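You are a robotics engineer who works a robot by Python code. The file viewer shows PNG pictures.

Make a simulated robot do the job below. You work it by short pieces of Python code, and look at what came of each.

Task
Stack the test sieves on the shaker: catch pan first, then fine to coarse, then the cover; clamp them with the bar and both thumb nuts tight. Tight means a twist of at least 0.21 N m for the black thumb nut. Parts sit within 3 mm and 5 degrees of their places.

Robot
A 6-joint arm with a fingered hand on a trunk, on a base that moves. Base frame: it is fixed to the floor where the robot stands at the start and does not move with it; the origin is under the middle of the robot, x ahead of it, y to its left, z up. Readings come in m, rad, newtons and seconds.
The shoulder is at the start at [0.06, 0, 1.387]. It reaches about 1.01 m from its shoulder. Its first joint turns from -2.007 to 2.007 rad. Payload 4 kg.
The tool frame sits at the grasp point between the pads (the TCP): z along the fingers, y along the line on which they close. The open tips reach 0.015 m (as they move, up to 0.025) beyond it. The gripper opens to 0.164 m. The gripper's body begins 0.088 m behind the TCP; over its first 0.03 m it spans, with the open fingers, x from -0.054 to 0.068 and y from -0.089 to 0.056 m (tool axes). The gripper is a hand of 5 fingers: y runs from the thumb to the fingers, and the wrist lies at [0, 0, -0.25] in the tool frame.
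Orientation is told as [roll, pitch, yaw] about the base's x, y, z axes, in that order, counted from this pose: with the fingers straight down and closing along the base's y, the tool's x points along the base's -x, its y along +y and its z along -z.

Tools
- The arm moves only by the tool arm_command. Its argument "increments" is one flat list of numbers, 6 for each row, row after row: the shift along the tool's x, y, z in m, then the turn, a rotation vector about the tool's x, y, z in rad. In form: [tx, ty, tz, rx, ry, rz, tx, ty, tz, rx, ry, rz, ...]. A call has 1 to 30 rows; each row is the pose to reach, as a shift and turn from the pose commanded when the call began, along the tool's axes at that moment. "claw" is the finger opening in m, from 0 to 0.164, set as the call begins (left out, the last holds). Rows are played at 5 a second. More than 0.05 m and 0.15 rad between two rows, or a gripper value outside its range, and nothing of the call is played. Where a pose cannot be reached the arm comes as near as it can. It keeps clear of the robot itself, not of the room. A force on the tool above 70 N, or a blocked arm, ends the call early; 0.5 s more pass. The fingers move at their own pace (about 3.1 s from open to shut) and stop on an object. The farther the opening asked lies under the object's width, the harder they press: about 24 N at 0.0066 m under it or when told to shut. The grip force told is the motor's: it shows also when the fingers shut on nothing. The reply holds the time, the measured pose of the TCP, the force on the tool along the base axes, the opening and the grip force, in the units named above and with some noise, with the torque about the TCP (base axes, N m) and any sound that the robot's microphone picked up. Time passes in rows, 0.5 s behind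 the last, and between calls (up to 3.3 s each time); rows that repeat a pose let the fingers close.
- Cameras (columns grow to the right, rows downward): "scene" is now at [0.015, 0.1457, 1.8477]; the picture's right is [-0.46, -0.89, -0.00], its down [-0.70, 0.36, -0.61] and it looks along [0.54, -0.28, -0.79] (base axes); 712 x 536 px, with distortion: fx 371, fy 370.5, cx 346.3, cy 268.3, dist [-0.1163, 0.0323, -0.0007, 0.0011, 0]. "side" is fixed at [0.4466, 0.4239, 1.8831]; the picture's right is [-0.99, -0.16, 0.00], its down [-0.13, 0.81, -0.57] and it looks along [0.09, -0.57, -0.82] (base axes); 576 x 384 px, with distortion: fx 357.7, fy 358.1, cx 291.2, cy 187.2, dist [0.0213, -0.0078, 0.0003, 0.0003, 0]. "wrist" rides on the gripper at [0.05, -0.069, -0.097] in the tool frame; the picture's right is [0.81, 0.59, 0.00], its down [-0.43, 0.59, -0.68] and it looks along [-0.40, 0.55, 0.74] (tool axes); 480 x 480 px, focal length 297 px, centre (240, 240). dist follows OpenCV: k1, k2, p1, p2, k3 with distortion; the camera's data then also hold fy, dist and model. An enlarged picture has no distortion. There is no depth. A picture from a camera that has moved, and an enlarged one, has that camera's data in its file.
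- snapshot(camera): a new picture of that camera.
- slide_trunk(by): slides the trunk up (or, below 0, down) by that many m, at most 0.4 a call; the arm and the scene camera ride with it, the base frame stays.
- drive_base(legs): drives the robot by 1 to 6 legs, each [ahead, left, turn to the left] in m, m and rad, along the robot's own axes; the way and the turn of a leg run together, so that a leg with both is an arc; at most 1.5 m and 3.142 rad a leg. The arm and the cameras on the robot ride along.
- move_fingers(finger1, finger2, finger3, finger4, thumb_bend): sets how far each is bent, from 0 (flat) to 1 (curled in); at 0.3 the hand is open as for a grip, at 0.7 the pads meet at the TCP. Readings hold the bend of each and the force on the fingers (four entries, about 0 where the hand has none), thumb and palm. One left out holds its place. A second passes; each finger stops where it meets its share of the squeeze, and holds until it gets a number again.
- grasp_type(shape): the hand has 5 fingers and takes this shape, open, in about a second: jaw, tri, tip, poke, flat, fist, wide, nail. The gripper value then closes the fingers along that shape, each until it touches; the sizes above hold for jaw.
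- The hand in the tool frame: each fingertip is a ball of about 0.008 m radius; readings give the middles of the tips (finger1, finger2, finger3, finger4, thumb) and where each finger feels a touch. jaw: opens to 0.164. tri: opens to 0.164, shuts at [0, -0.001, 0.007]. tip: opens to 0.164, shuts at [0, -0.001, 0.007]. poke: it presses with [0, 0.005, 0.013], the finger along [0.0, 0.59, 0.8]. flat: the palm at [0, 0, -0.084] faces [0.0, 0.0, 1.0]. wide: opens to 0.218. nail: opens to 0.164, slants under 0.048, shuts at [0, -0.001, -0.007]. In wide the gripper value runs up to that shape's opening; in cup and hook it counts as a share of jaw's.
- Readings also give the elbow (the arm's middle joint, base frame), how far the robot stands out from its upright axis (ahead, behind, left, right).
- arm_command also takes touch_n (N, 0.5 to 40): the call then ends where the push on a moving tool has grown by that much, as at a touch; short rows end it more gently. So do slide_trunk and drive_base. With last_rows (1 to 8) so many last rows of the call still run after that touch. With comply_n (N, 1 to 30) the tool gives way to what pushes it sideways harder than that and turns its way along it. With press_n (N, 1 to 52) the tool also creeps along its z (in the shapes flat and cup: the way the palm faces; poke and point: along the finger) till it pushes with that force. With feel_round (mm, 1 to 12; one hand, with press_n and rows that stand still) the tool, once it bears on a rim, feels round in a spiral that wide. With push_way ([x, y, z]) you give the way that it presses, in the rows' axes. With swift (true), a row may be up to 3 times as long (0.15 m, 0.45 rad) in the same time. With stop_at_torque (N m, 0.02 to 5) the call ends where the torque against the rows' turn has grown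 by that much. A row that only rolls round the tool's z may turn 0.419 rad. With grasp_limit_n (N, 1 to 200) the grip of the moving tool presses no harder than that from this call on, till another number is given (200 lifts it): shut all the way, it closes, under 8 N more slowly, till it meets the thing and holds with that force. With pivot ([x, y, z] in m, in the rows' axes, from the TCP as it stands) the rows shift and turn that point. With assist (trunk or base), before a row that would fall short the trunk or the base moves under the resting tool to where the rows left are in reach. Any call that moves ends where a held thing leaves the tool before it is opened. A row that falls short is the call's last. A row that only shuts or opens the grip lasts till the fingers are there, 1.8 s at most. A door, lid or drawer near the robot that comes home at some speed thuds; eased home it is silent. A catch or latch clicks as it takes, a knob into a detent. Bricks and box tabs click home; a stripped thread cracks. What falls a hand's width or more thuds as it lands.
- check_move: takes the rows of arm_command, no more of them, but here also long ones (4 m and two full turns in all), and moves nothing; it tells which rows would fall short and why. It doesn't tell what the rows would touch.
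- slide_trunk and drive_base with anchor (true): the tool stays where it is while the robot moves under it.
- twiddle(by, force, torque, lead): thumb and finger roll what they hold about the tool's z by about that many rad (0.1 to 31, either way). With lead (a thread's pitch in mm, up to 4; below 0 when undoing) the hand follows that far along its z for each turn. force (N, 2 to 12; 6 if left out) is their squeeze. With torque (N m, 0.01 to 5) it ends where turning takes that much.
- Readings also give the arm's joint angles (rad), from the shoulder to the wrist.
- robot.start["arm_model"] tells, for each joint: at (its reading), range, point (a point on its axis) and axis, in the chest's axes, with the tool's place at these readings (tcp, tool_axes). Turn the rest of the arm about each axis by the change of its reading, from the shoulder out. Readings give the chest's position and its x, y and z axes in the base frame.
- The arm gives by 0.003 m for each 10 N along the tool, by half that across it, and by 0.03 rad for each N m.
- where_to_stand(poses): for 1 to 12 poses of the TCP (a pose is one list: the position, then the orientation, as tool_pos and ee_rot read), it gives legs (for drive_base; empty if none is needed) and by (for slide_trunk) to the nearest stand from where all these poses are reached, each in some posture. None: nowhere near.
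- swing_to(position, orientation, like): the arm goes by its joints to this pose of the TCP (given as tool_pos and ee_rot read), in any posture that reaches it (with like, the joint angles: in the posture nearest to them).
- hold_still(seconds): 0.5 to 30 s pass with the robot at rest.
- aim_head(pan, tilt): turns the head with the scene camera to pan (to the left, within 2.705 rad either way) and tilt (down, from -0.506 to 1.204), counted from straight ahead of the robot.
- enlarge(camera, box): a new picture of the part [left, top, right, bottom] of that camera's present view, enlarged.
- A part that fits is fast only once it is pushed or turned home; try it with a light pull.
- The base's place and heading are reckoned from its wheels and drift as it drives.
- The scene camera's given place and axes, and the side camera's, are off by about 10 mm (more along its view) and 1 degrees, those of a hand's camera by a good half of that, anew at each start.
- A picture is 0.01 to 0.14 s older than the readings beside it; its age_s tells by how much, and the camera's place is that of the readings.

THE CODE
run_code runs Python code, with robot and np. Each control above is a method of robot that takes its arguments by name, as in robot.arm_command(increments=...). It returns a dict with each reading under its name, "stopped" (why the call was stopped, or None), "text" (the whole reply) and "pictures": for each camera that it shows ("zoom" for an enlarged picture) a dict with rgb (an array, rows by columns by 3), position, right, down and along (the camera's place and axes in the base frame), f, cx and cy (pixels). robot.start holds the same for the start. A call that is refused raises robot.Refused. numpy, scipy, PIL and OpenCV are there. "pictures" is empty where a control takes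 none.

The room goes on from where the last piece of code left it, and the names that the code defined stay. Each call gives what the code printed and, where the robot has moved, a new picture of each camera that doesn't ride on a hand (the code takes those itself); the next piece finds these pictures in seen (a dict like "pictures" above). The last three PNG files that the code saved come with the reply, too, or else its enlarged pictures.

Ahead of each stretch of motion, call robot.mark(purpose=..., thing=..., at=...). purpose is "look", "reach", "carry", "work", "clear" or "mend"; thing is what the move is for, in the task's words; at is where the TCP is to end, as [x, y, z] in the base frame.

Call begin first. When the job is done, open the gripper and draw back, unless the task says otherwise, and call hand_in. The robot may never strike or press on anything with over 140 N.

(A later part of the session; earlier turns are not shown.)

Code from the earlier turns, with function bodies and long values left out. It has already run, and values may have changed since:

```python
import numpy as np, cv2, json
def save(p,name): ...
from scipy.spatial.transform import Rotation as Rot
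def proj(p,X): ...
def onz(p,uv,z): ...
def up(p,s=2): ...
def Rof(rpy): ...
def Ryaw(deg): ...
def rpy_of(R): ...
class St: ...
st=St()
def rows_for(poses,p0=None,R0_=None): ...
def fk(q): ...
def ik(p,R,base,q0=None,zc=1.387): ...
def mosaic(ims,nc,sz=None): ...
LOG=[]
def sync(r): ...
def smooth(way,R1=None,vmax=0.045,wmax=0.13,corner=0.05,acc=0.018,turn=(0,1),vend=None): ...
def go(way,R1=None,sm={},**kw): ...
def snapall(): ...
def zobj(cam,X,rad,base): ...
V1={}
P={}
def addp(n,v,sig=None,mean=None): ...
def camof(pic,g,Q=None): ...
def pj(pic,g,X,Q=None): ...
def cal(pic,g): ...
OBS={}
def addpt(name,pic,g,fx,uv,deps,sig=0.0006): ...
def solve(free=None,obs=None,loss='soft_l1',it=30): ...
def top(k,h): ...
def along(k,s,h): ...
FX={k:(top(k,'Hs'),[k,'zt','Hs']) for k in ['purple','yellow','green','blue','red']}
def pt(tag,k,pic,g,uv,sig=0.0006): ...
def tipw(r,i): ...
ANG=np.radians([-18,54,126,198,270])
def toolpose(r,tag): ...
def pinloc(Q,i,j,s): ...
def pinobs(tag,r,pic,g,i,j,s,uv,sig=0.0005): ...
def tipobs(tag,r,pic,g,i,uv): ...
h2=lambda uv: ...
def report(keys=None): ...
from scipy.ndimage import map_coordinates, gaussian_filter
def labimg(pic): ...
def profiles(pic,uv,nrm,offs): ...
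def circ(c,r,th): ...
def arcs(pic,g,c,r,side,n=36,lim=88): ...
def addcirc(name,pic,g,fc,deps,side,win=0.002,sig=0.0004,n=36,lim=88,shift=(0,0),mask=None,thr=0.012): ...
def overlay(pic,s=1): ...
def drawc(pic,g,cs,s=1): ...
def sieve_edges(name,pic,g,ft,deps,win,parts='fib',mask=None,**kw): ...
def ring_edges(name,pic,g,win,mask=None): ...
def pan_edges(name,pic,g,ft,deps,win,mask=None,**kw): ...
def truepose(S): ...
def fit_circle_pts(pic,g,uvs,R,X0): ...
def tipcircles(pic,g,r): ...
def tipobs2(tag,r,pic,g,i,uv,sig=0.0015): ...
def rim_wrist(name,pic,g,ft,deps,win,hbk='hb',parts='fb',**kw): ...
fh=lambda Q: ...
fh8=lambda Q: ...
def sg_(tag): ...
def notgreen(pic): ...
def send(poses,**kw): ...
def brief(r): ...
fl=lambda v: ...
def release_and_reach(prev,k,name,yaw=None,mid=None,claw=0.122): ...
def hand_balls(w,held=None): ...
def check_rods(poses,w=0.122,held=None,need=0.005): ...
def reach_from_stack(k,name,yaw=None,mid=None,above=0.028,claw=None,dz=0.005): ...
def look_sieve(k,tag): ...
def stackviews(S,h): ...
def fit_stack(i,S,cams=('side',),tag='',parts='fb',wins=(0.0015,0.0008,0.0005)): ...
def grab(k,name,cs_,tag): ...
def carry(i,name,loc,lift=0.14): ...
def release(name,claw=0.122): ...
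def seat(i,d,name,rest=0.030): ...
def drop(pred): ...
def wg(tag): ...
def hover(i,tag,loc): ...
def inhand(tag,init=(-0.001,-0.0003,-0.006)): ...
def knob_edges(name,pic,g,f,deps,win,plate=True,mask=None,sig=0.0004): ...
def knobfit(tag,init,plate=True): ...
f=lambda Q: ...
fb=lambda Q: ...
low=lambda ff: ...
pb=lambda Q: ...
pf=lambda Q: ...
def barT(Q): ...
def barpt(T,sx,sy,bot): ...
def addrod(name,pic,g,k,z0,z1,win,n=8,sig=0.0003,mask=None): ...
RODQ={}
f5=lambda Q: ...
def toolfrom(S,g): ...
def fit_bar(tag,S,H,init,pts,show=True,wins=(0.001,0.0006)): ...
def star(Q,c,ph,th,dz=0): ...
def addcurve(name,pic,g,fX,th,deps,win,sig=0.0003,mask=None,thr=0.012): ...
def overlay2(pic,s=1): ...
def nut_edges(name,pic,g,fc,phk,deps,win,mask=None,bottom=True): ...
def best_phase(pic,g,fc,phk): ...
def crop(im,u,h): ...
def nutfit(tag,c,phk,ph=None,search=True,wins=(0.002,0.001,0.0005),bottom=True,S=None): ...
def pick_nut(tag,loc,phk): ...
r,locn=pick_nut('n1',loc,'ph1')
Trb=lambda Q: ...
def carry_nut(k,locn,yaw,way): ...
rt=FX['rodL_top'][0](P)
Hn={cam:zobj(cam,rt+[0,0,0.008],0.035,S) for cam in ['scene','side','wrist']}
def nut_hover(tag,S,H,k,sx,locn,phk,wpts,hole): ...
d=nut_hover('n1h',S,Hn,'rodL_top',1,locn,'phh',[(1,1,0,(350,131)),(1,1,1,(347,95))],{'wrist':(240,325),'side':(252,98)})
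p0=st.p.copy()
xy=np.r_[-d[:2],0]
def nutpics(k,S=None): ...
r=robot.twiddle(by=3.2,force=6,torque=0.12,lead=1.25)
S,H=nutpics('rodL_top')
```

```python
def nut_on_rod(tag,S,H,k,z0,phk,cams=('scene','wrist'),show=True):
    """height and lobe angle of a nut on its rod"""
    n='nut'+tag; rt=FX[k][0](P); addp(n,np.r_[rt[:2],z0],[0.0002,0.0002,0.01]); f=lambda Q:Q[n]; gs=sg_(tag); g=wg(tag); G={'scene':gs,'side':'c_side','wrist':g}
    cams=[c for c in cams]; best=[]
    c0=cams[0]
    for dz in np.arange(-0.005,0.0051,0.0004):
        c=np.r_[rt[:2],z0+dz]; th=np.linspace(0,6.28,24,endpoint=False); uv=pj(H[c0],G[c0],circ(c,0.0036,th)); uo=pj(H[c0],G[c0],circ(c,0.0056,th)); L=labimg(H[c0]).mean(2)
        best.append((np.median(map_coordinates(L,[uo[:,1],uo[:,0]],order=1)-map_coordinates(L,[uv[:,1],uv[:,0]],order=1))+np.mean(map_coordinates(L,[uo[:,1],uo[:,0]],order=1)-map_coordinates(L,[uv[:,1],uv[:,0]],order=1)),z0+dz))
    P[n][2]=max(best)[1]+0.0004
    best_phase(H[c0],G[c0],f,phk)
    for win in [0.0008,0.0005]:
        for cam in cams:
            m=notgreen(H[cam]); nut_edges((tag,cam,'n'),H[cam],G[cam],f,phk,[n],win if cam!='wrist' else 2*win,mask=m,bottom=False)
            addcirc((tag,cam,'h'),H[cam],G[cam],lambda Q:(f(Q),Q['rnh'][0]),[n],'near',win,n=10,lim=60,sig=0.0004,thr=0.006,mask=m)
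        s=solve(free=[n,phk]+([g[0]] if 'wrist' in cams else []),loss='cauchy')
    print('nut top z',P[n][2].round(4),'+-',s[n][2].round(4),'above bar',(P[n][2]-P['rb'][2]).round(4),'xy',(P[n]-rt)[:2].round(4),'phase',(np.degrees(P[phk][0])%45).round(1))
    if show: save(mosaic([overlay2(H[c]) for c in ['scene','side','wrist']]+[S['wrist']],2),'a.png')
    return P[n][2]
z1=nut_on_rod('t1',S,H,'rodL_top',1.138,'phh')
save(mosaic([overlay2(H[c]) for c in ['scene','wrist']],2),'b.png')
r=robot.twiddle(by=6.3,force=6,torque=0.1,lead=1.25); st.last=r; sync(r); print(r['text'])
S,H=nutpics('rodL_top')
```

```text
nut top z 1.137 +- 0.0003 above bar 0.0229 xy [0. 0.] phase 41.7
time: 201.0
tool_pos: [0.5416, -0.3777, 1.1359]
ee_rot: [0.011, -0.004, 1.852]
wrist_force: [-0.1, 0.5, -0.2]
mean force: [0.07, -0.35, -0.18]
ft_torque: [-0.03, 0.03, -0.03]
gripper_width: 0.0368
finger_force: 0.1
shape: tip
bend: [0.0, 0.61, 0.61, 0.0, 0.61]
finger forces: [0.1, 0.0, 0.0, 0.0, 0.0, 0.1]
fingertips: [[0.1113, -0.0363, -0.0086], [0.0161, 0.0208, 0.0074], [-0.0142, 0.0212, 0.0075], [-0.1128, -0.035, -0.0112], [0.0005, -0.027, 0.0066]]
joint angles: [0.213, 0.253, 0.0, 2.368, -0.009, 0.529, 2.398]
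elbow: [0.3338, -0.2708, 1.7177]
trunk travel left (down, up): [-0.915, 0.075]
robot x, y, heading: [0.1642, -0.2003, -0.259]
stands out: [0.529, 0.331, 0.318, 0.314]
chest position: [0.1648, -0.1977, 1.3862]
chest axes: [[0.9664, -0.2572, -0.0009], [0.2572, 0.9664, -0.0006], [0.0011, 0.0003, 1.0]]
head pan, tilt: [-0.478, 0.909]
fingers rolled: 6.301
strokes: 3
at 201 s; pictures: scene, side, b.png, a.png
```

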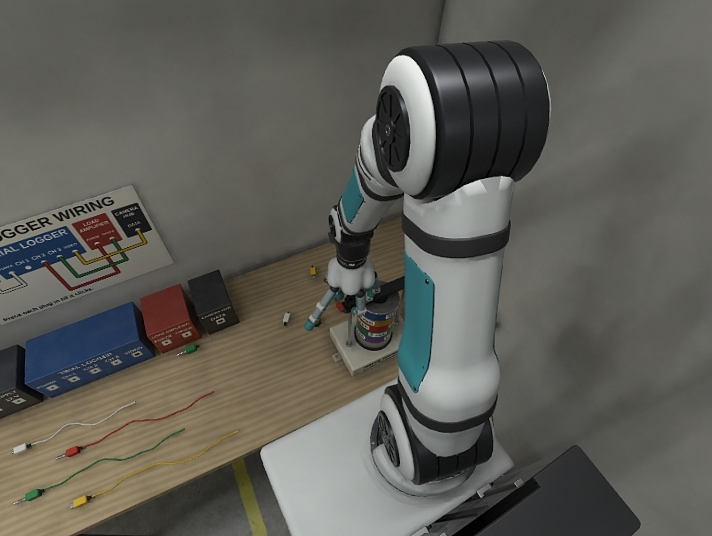

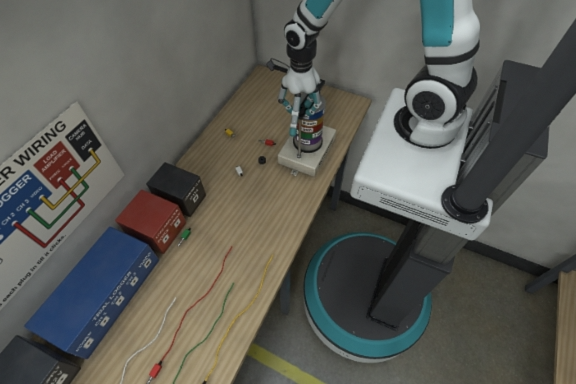

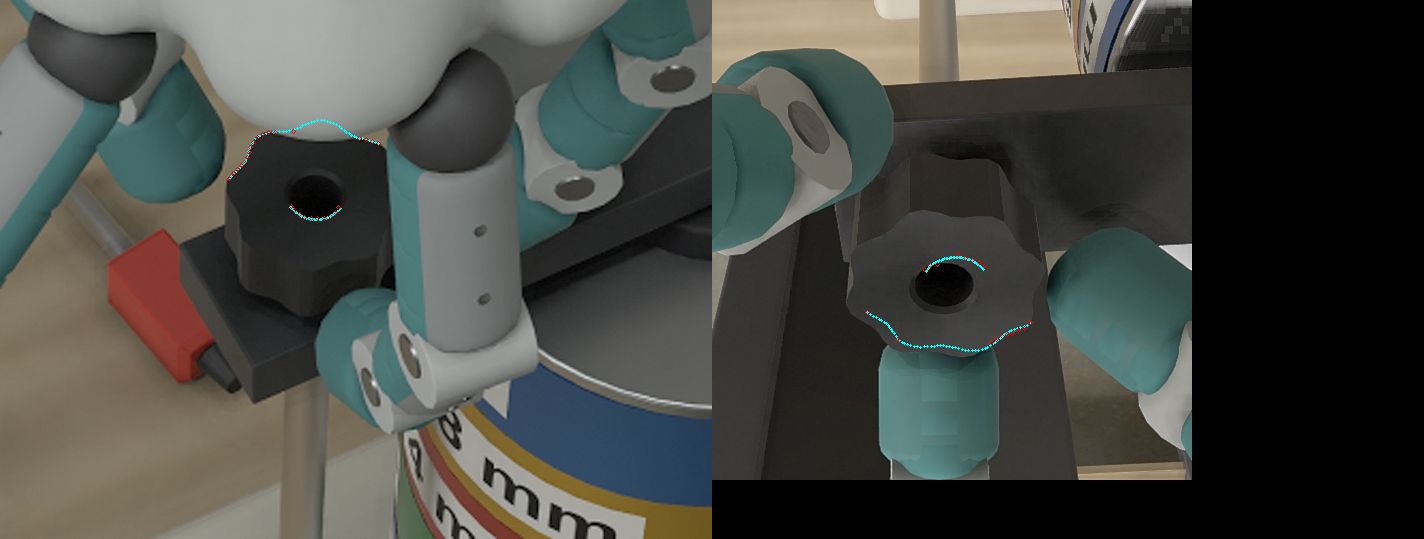

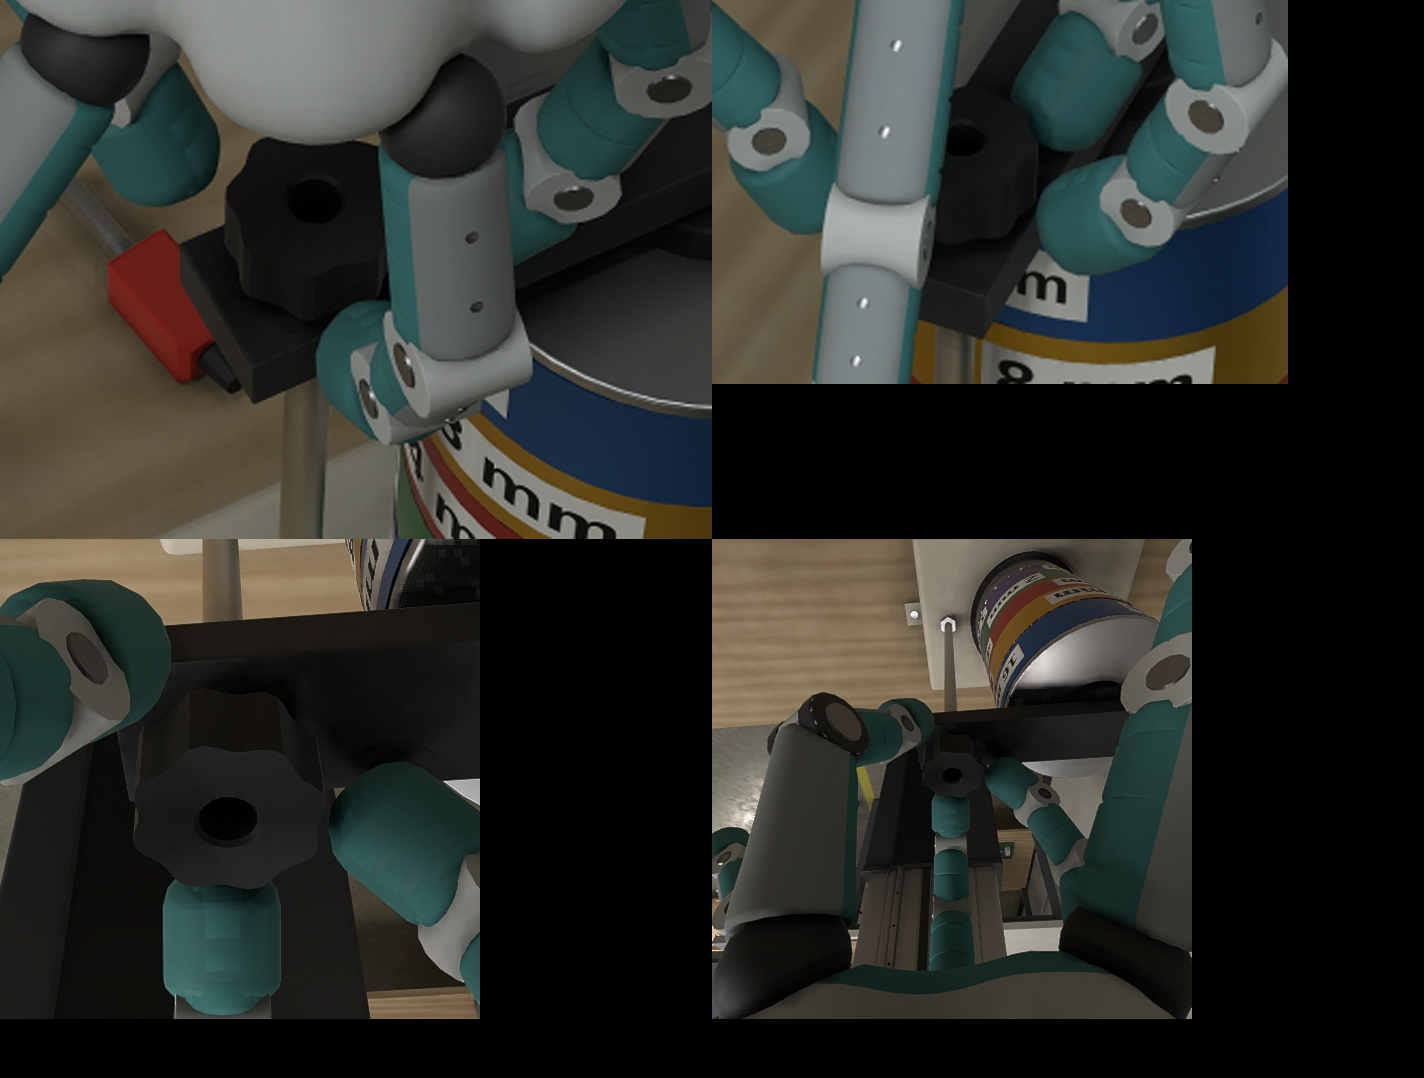

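```python
z2=nut_on_rod('t2',S,H,'rodL_top',1.136,'phh',cams=('scene',),show=False)
Rz=lambda a:Rot.from_rotvec([0,0,a]).as_matrix()
def rolls(total,vmax=0.41,ease=(0.15,0.3),tail=None):
    sgn=np.sign(total); T=abs(total); head=list(ease); tail=list(ease[::-1]) if tail is None else list(tail)
    rest=T-sum(head)-sum(tail)
    if rest<=0: v=np.array(head+tail); v=v*T/v.sum()
    else: n=int(np.ceil(rest/vmax)); v=np.array(head+[rest/n]*n+tail)
    return sgn*np.cumsum(v)
def wind_back(pos,j_to,claw=0.040):
    j=st.last['joint angles'][6]; Rv=Ryaw(np.degrees(rpy_of(st.R)[2])); a=rolls(j_to-j,ease=(0.12,0.3))
    return send([(np.array(pos),Rv@Rz(x)) for x in a],claw=claw)
rtL=FX['rodL_top'][0](P); posL=np.r_[rtL[:2]-[0.0007,0.0001],z2+0.0008]
robot.mark(purpose='work',thing='thumb nut',at=fl(posL))
r=wind_back(posL,-2.8); print(r['joint angles'])
r=send([(st.p,st.R)],claw=0.015,grasp_limit_n=6); print(r.get('touch'))
S,H=nutpics('rodL_top')
```

```text
nut top z 1.1356 +- 0.0003 above bar 0.0215 xy [0.0001 0.0001] phase 42.1
t 204.5 stop None pos [ 0.5394 -0.3802  1.1372] rot [-0.06, -0.17, 43.77] F [-0.1, 0.1, -0.4] T [-0.02, -0.02, -0.05] w 0.0392 ff 0.1 [0.0, 0.0, 0.0, 0.0, 0.0, 0.1]
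[0.223, 0.246, 0.0, 2.377, 0.003, 0.517, -2.822]
t 205.8 stop None pos [ 0.5394 -0.3802  1.1371] rot [0.0, -0.23, 43.6] F [-0.1, -0.5, 0.0] T [-0.02, -0.02, -0.02] w 0.0236 ff 6.3 [0.1, 3.6, 3.6, 0.0, 6.2, 0.0]
   | mean force: [0.05, 0.04, 0.41]
[None, [0.0086, 0.0114, 0.0072], [-0.01, 0.0123, 0.0069], None, [-0.0002, -0.0153, 0.0076]]
at 206 s; pictures: scene, side, a.png
```

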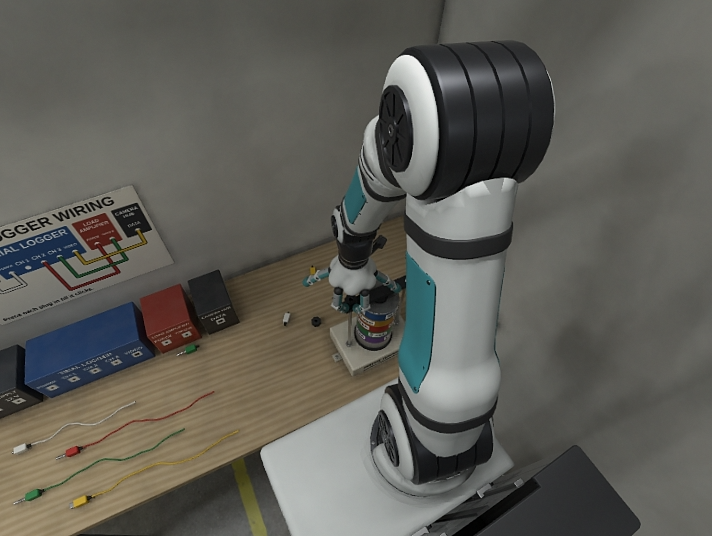

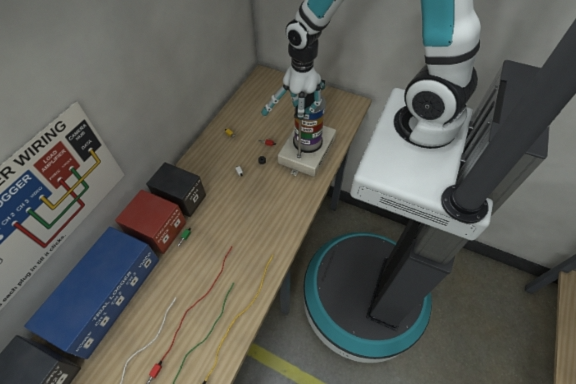

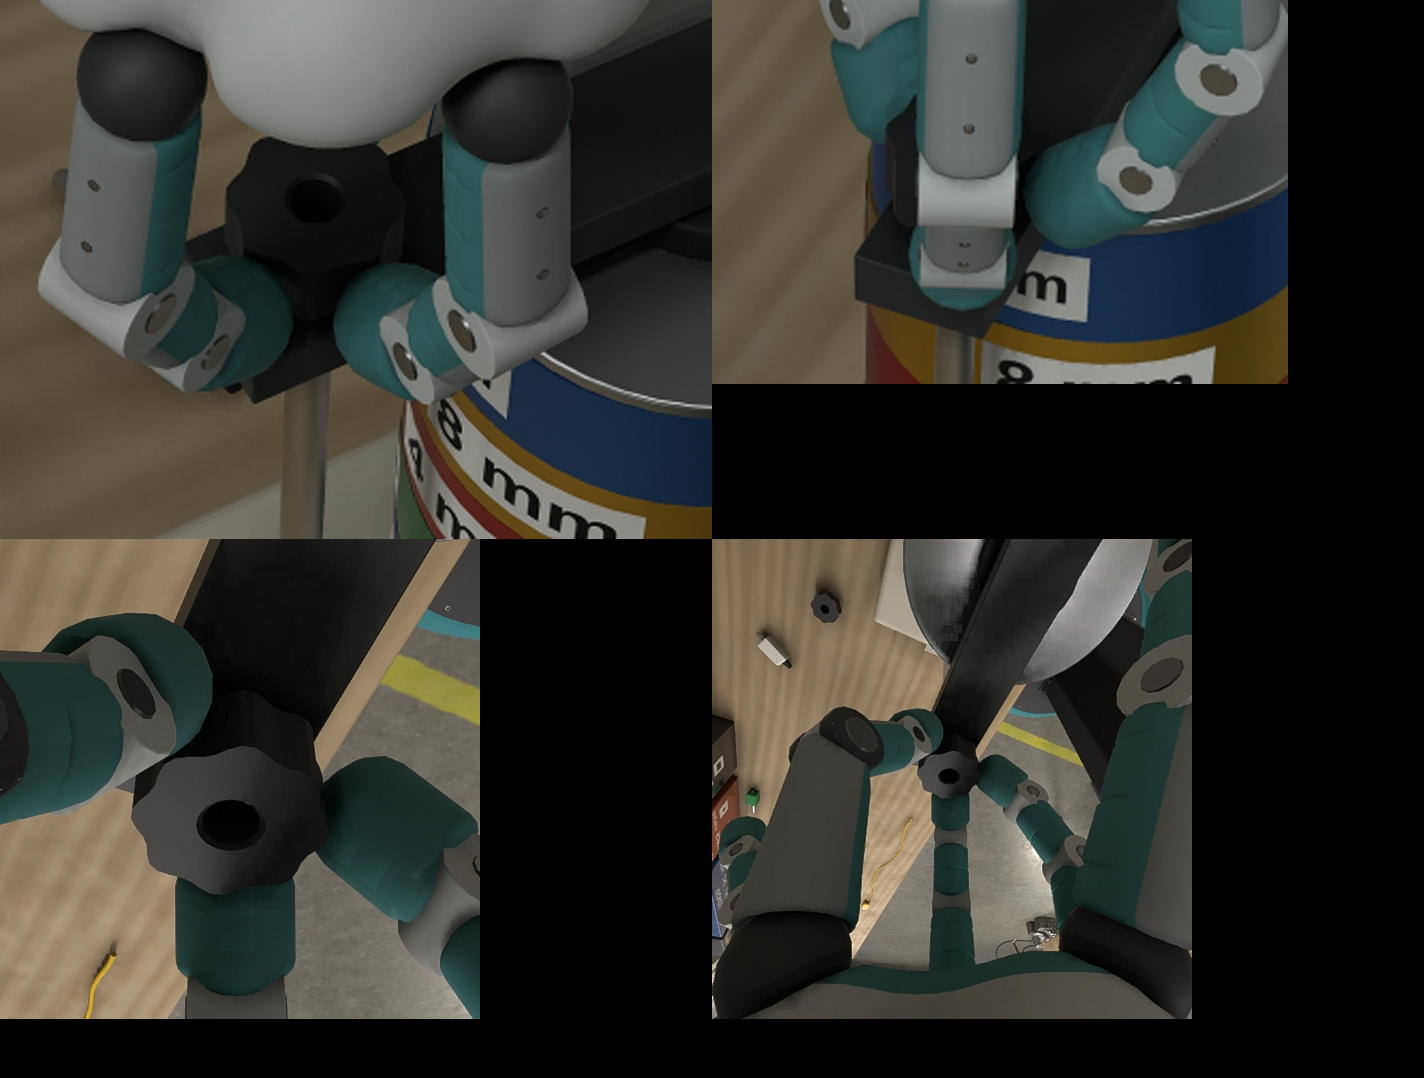

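```python
def stroke(total,torque,vmax=0.3,feed=0.00125,tail=None,ease=(0.12,0.22),**kw):
    j0=st.last['joint angles'][6]; p0,Rs=st.p.copy(),st.R.copy(); a=rolls(total,vmax=vmax,ease=ease,tail=tail)
    poses=[(p0-[0,0,feed*x/(2*np.pi)],Rs@Rz(x)) for x in a]
    r=robot.arm_command(increments=rows_for(poses),stop_at_torque=torque,**kw); st.last=r; LOG.append(r); brief(r)
    done=r['joint angles'][6]-j0
    if r['stopped']: st.p=p0-[0,0,feed*done/(2*np.pi)]; st.R=Rs@Rz(done)
    else: st.p,st.R=poses[-1]
    print('turned',round(done,3),'of',total,'j7',r['joint angles'][6],r.get('touch')); return r
r=stroke(5.6,0.06)
S,H=nutpics('rodL_top')
HR={cam:zobj(cam,FX['rodR_top'][0](P),0.035,S) for cam in ['scene','side']}; save(mosaic(list(HR.values()),2),'b.png')
```

```text
t 210.5 stop None pos [ 0.5419 -0.3801  1.1348] rot [0.0, 0.0, 82.62] F [-2.0, -0.1, 0.3] T [-0.03, 0.01, 0.03] w 0.0245 ff 5.7 [0.1, 2.4, 5.1, 0.0, 5.7, 0.0]
turned 5.608 of 5.6 j7 2.789 [None, [0.0086, 0.011, 0.0069], [-0.0109, 0.0107, 0.0072], None, [-0.0022, -0.0147, 0.0073]]
at 210 s; pictures: scene, side, a.png, b.png
```

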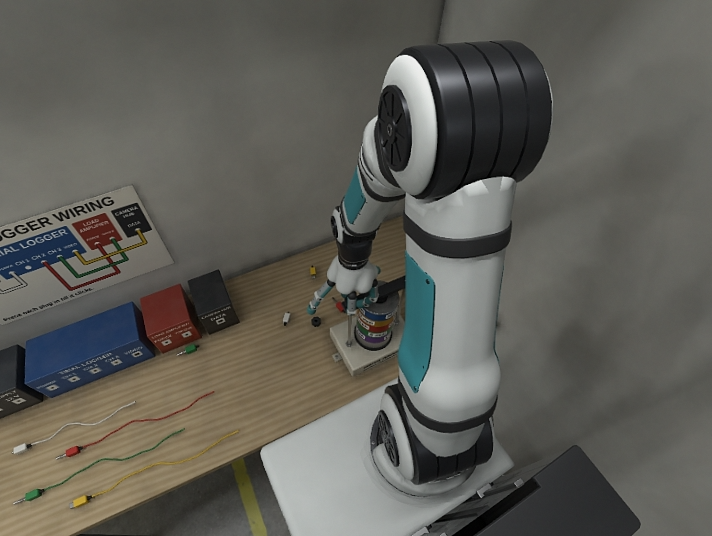

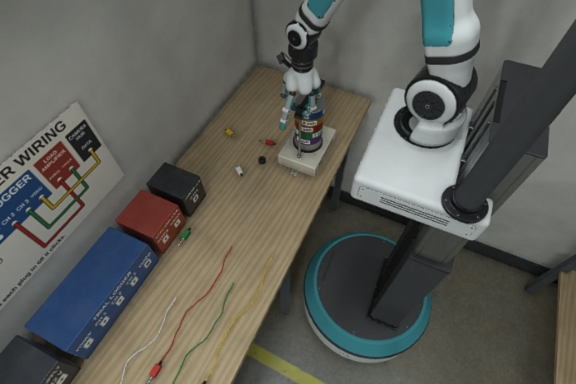

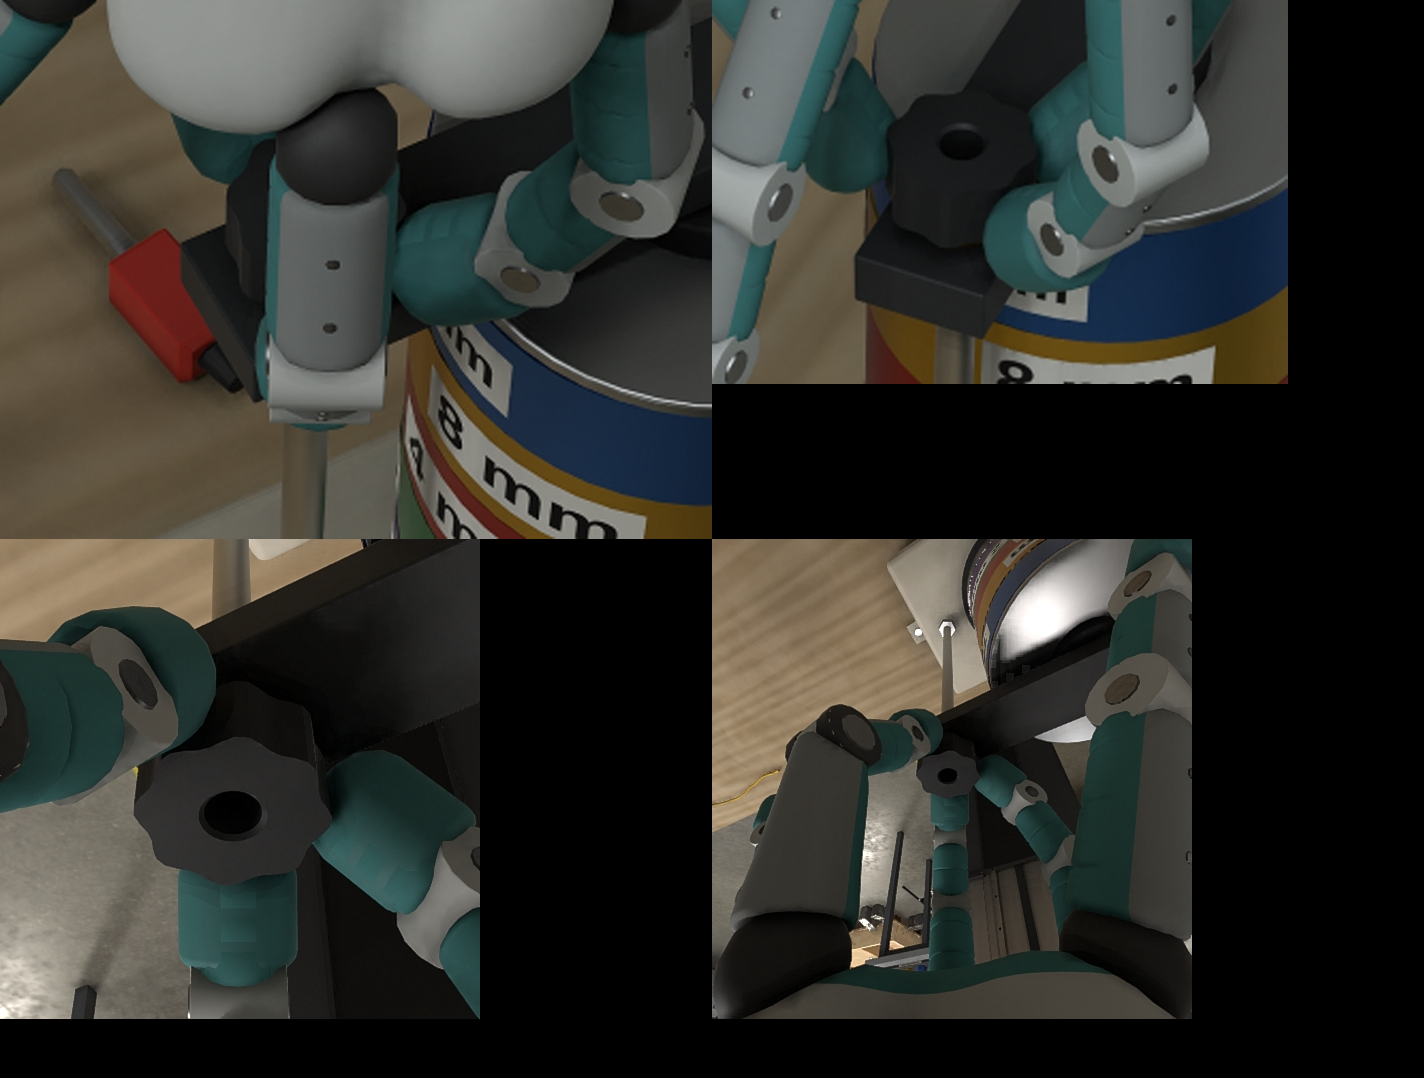

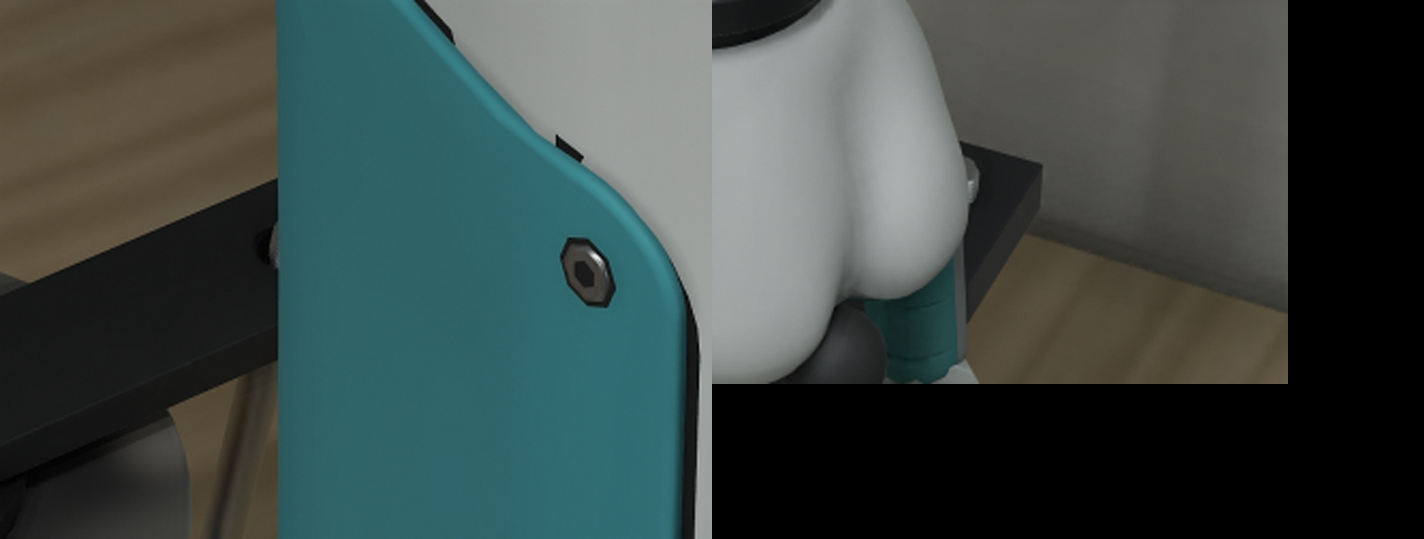

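```python
z3=nut_on_rod('t3',S,H,'rodL_top',1.1345,'phh',cams=('side',),show=False)
cr_=cal(V1['scene','ring'],'c_scene'); n2=FX['nut2'][0](P); zd=FX['ring'][0](P)[2]-P['hr'][0]
t_=np.array([np.cos(P['shk'][2]),np.sin(P['shk'][2]),0]); n_=np.array([t_[1],-t_[0],0]); cen=np.r_[P['shk'][:2],zd]
for uv in [(44,220),(682,303),(495,23)]:
    X=onz(cr_,uv,zd); print('corner t,n',((X-cen)@t_).round(4),((X-cen)@n_).round(4),zd)
zp=zobj('scene',n2,0.13,S); cp=cal(zp,'c_scene'); im=np.asarray(zp['rgb']).copy()
for yaw in [99.8]:
    Rg=Ryaw(yaw)
    for a,rs in zip(ANG,[(0.085,0.13),(0.025,0.08),(0.025,0.08),(0.085,0.13),(0.025,0.08)]):
        for rr in np.linspace(*rs,8): cv2.circle(im,tuple(proj(cp,np.r_[n2[:2],0.855]+Rg@[rr*np.cos(a),rr*np.sin(a),0])[0].astype(int)),3,(0,255,255),-1)
save(im,'a.png')
print(ik(n2,Ryaw(99.8),(0.1642,-0.2003,-0.259)))
```

```text
nut top z 1.1348 +- 0.0002 above bar 0.0207 xy [-0.0001 -0.    ] phase 41.8
corner t,n 0.1037 0.0703 0.90069121290922
corner t,n -0.1028 -0.0738 0.90069121290922
corner t,n -0.1046 0.0692 0.90069121290922
(array([0.07, 1.14, 0.  , 1.73, 0.  , 0.27, 2.64]), 0.0)
at 210 s; pictures: a.png
```

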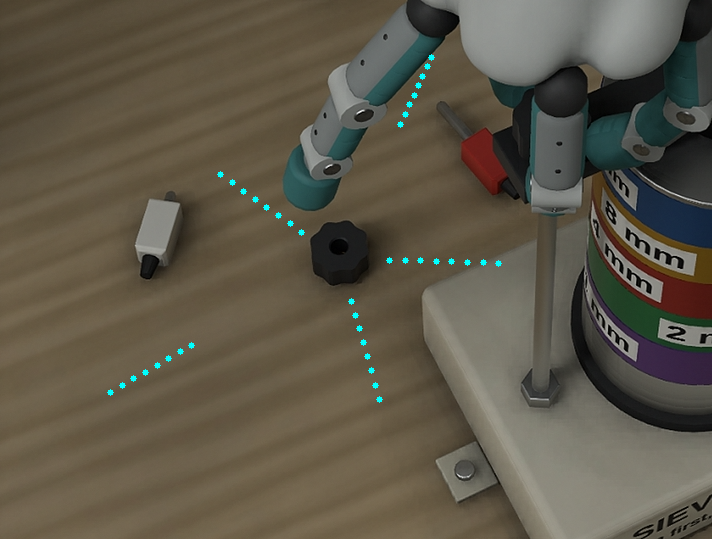

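```python
robot.mark(purpose='clear',thing='thumb nut',at=fl(st.p+[0,0,0.045]))
r=send([(st.p,st.R)],claw=0.050)
c=FX['nut2'][0](P)
poses=smooth([np.r_[st.p[:2],1.19],(c[0],c[1],1.185),(c[0],c[1],c[2]+0.032)],Ryaw(99.8),corner=[0.03,0.05],turn=(0.1,0.5),vmax=0.044,acc=0.015); check_rods(poses[2:],0.05)
robot.mark(purpose='reach',thing='thumb nut',at=fl(c))
r=send(poses); print(r['joint angles'])
S,z,loc=nutfit('n2a',c,'ph2')
save(mosaic([overlay2(z),S['wrist'],zobj('side',c+[0,0,0.04],0.12,S)],3),'a.png')
```

```text
t 212.4 stop None pos [ 0.5419 -0.3798  1.1352] rot [-0.17, -0.06, 82.74] F [0.7, 0.3, -0.2] T [0.01, 0.01, 0.0] w 0.0477 ff 0.1 [0.0, 0.0, 0.0, 0.0, 0.0, 0.0]
   | mean force: [-0.4, -0.27, 0.13]
rows 11 rod clearance [0.0179 1.    ]
t 215.4 stop None pos [ 0.6806 -0.3716  0.9021] rot [-0.23, -0.06, 99.35] F [0.7, 0.5, -0.8] T [0.02, 0.02, 0.03] w 0.0478 ff 0.1 [0.0, 0.0, 0.0, 0.0, 0.0, 0.1]
[0.073, 1.049, 0.0, 1.794, 0.012, 0.293, 2.635]
nut top in tool [-0.0026  0.0028  0.0347] [0.0002 0.0001 0.0003] vs guess [-0.      0.0017 -0.0009] phase [32.2]
at 215 s; pictures: scene, side, a.png
```

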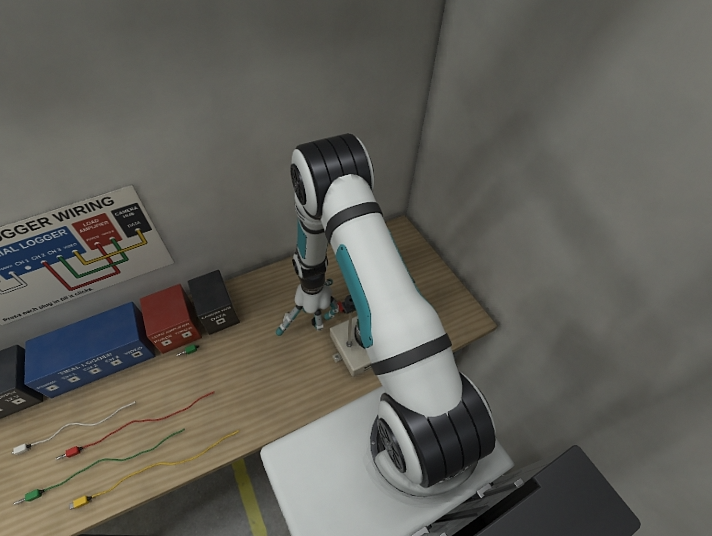

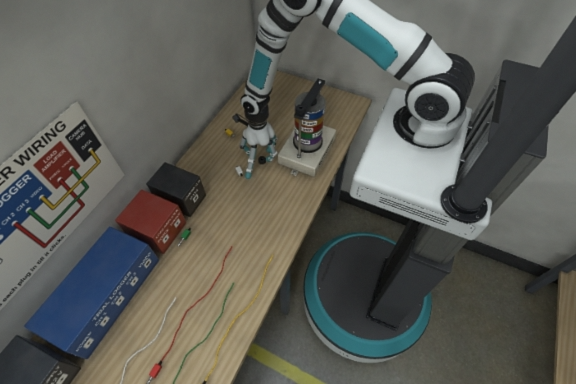

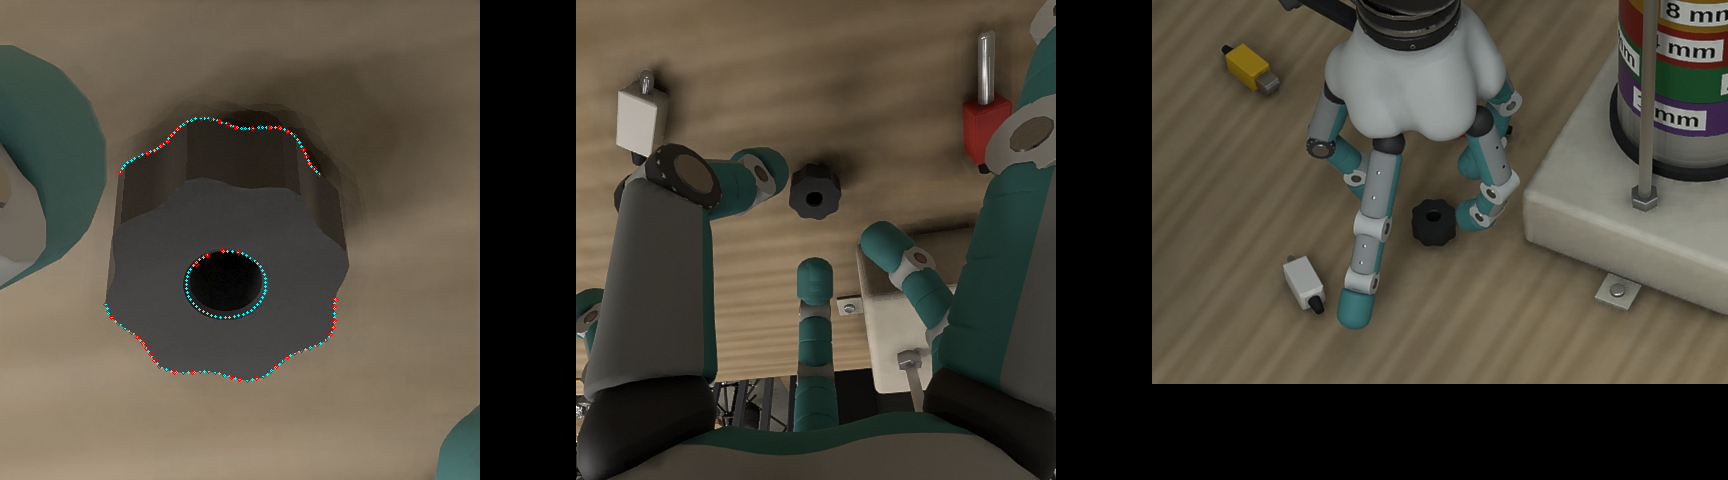

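```python
r,locn=pick_nut('n2',loc-np.array([-0.0003,0.001,0.0005]),'ph2')
```

```text
t 216.6 stop None pos [ 0.6781 -0.3701  0.8676] rot [-0.23, -0.06, 99.35] F [0.7, -0.2, -0.7] T [0.01, 0.01, 0.02] w 0.0478 ff 0.1 [0.0, 0.1, 0.1, 0.1, 0.0, 0.0]
nut top in tool [-0.0018  0.0004 -0.0003] [0.0002 0.0001 0.0003] vs guess [-0.0005  0.0008  0.0008] phase [32.2]
t 218.1 stop None pos [ 0.6777 -0.3701  0.8674] rot [-0.23, -0.06, 99.35] F [-0.3, -0.8, 0.0] T [0.0, 0.0, 0.01] w 0.024 ff 9.8 [0.0, 5.0, 5.9, 0.0, 8.9, 0.1]
   | mean force: [0.02, 0.02, 0.17]
[None, [0.0082, 0.012, 0.0059], [-0.0078, 0.0125, 0.0059], None, [-0.0002, -0.0134, 0.0059]] [[0.1022, -0.0332, -0.0021], [0.0127, 0.0158, 0.0057], [-0.0116, 0.0156, 0.0064], [-0.1018, -0.0327, -0.0012], [0.0008, -0.0189, 0.0052]]
nut top in tool [-0.0016  0.0008 -0.0012] [0.0003 0.0002 0.0004] vs guess [-0.0004 -0.0003  0.001 ] phase [32.3]
at 218 s; pictures: scene, side, a.png
```

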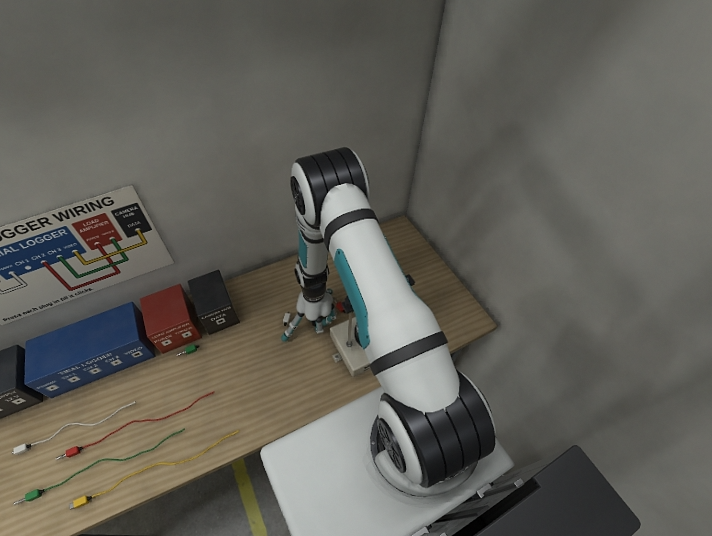

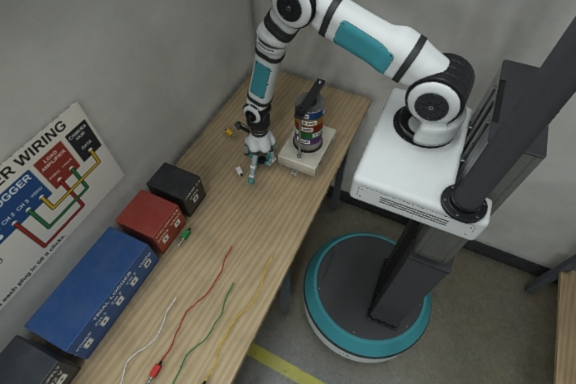

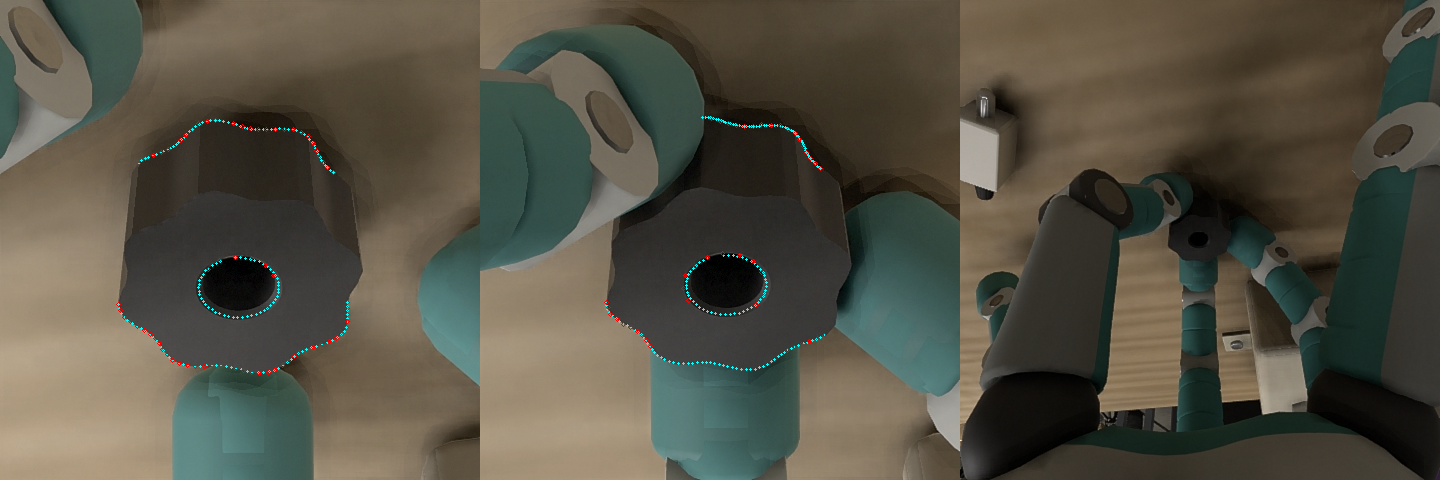

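```python
rtR=FX['rodR_top'][0](P); Rg=Ryaw(10.0); lt=np.array([0.0,0.0,locn[2]])
tgt=rtR+[0,0,0.026]-Rg@lt-np.array([0.0005,0,0]); print(tgt)
def travel(way_lift,tgt,dyaw,zs=1.192,nlift=None):
    """lift without turning, then cross and roll, then sink"""
    p0=st.p.copy(); Rs=st.R.copy()
    nl=int(np.ceil((zs-0.025-p0[2])/0.042))+1; v=np.minimum(np.arange(1,nl+1)*0.016,0.044); zz=p0[2]+(zs-0.025-p0[2])*np.cumsum(v)/v.sum()
    poses=[(np.r_[p0[:2],z],Rs) for z in zz]
    a=rolls(dyaw,vmax=0.40,ease=(0.1,0.25)); n=len(a); s=(1-np.cos(np.pi*np.arange(1,n+1)/n))/2
    for i in range(n):
        z=zs if 1<=i<n-2 else (zs-0.006 if i==0 else zs-0.004*(i-n+3)**2)
        poses.append((np.r_[p0[:2]+(tgt[:2]-p0[:2])*s[i],z],Rs@Rz(a[i])))
    zl=poses[-1][0][2]
    for f_ in (0.5,0.85,1): poses.append((np.r_[tgt[:2],zl+(tgt[2]-zl)*f_],poses[-1][1]))
    return poses
poses=travel(None,tgt,-np.radians(370-99.8)); check_rods(poses,0.03)
print(np.degrees(rpy_of(poses[-1][1])),max(np.linalg.norm(a[0]-b[0]) for a,b in zip(poses,poses[1:])))
print(robot.check_move(increments=rows_for(poses))['text'])
robot.mark(purpose='carry',thing='thumb nut',at=fl(tgt-[0,0,0.009]))
r=send(poses); print(r['joint angles'],r.get('touch'))
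S,H=nutpics('rodR_top')
```

```text
[ 0.49837497 -0.52973714  1.14643771]
rows 27 rod clearance [1.47e-02 2.70e+01]
[ 0.  0. 10.] 0.037109048853012805
would fall short: row 19, 20, 21, 22, 23, 24, 25, 26, 27 (row 19: joint 6 at its end (1 is at the shoulder); short by 0.006 m and 2.251 rad; another posture of the arm reaches the last pose; with assist the robot looks for a place from which the rows are in reach)
fingertips at the last pose, as now bent (base frame): [[0.403, -0.58, 1.148], [0.483, -0.517, 1.14], [0.507, -0.513, 1.14], [0.604, -0.546, 1.149], [0.501, -0.549, 1.14]]
Traceback (most recent call last):
  File "code78", line 20, in <module>
    r=send(poses); print(r['joint angles'],r.get('touch'))
  File "code27", line 4, in send
    r=robot.arm_command(increments=rows_for(poses),**kw); st.last=r; LOG.append(r)
Refused: row 11 steps farther than a row can; nothing moved
at 218 s; pictures: scene, side
```

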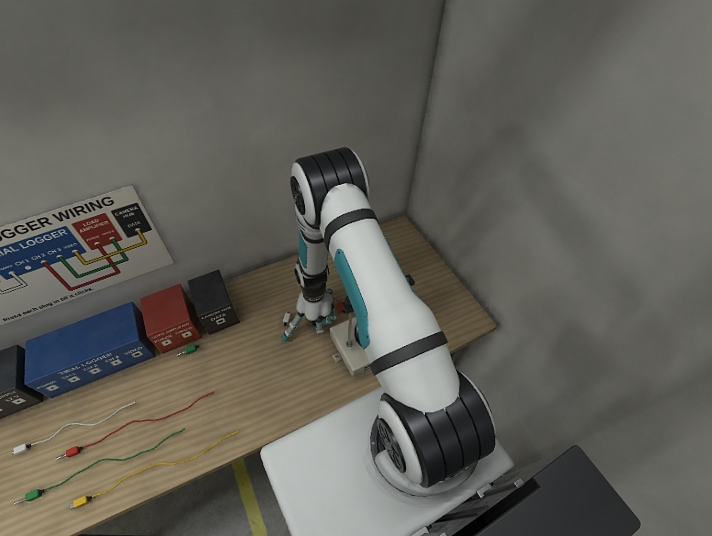

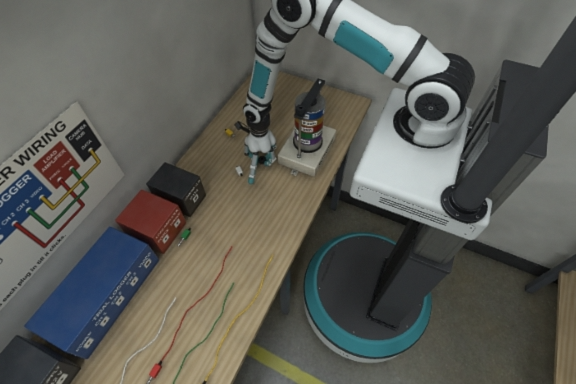

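```python
def rows_for(poses,p0=None,R0_=None):
    p0=st.p if p0 is None else p0; Rc=st.R if R0_ is None else R0_
    out=[]; prev=np.zeros(3)
    for p,R in poses:
        rv=Rot.from_matrix(Rc.T@R).as_rotvec(); a=np.linalg.norm(rv)
        if a>1e-6:
            alt=rv*(a-2*np.pi)/a
            if np.linalg.norm(alt-prev)<np.linalg.norm(rv-prev): rv=alt
        prev=rv; out+=list(Rc.T@(np.array(p)-p0))+list(rv)
    return [float(x) for x in out]
t=robot.check_move(increments=rows_for(poses))['text']; print(t); assert t.startswith('every')
r=send(poses,swift=True); print(r['joint angles'],r.get('touch'))
S,H=nutpics('rodR_top')
```

```text
every row is in reach
fingertips at the last pose, as now bent (base frame): [[0.403, -0.58, 1.148], [0.483, -0.517, 1.14], [0.507, -0.513, 1.14], [0.604, -0.546, 1.149], [0.501, -0.549, 1.14]]
t 224.0 stop None pos [ 0.4983 -0.5314  1.147 ] rot [0.06, -0.34, 9.34] F [-0.8, 0.6, -0.3] T [0.02, -0.03, 0.02] w 0.0238 ff 9.7 [0.0, 5.1, 6.1, 0.0, 8.4, 0.0]
[0.6, 0.342, 0.0, 2.19, 0.009, 0.606, -2.604] [None, [0.0064, 0.0127, 0.006], [-0.0087, 0.0125, 0.0063], None, [0.0005, -0.0132, 0.006]]
at 224 s; pictures: scene, side, a.png
```

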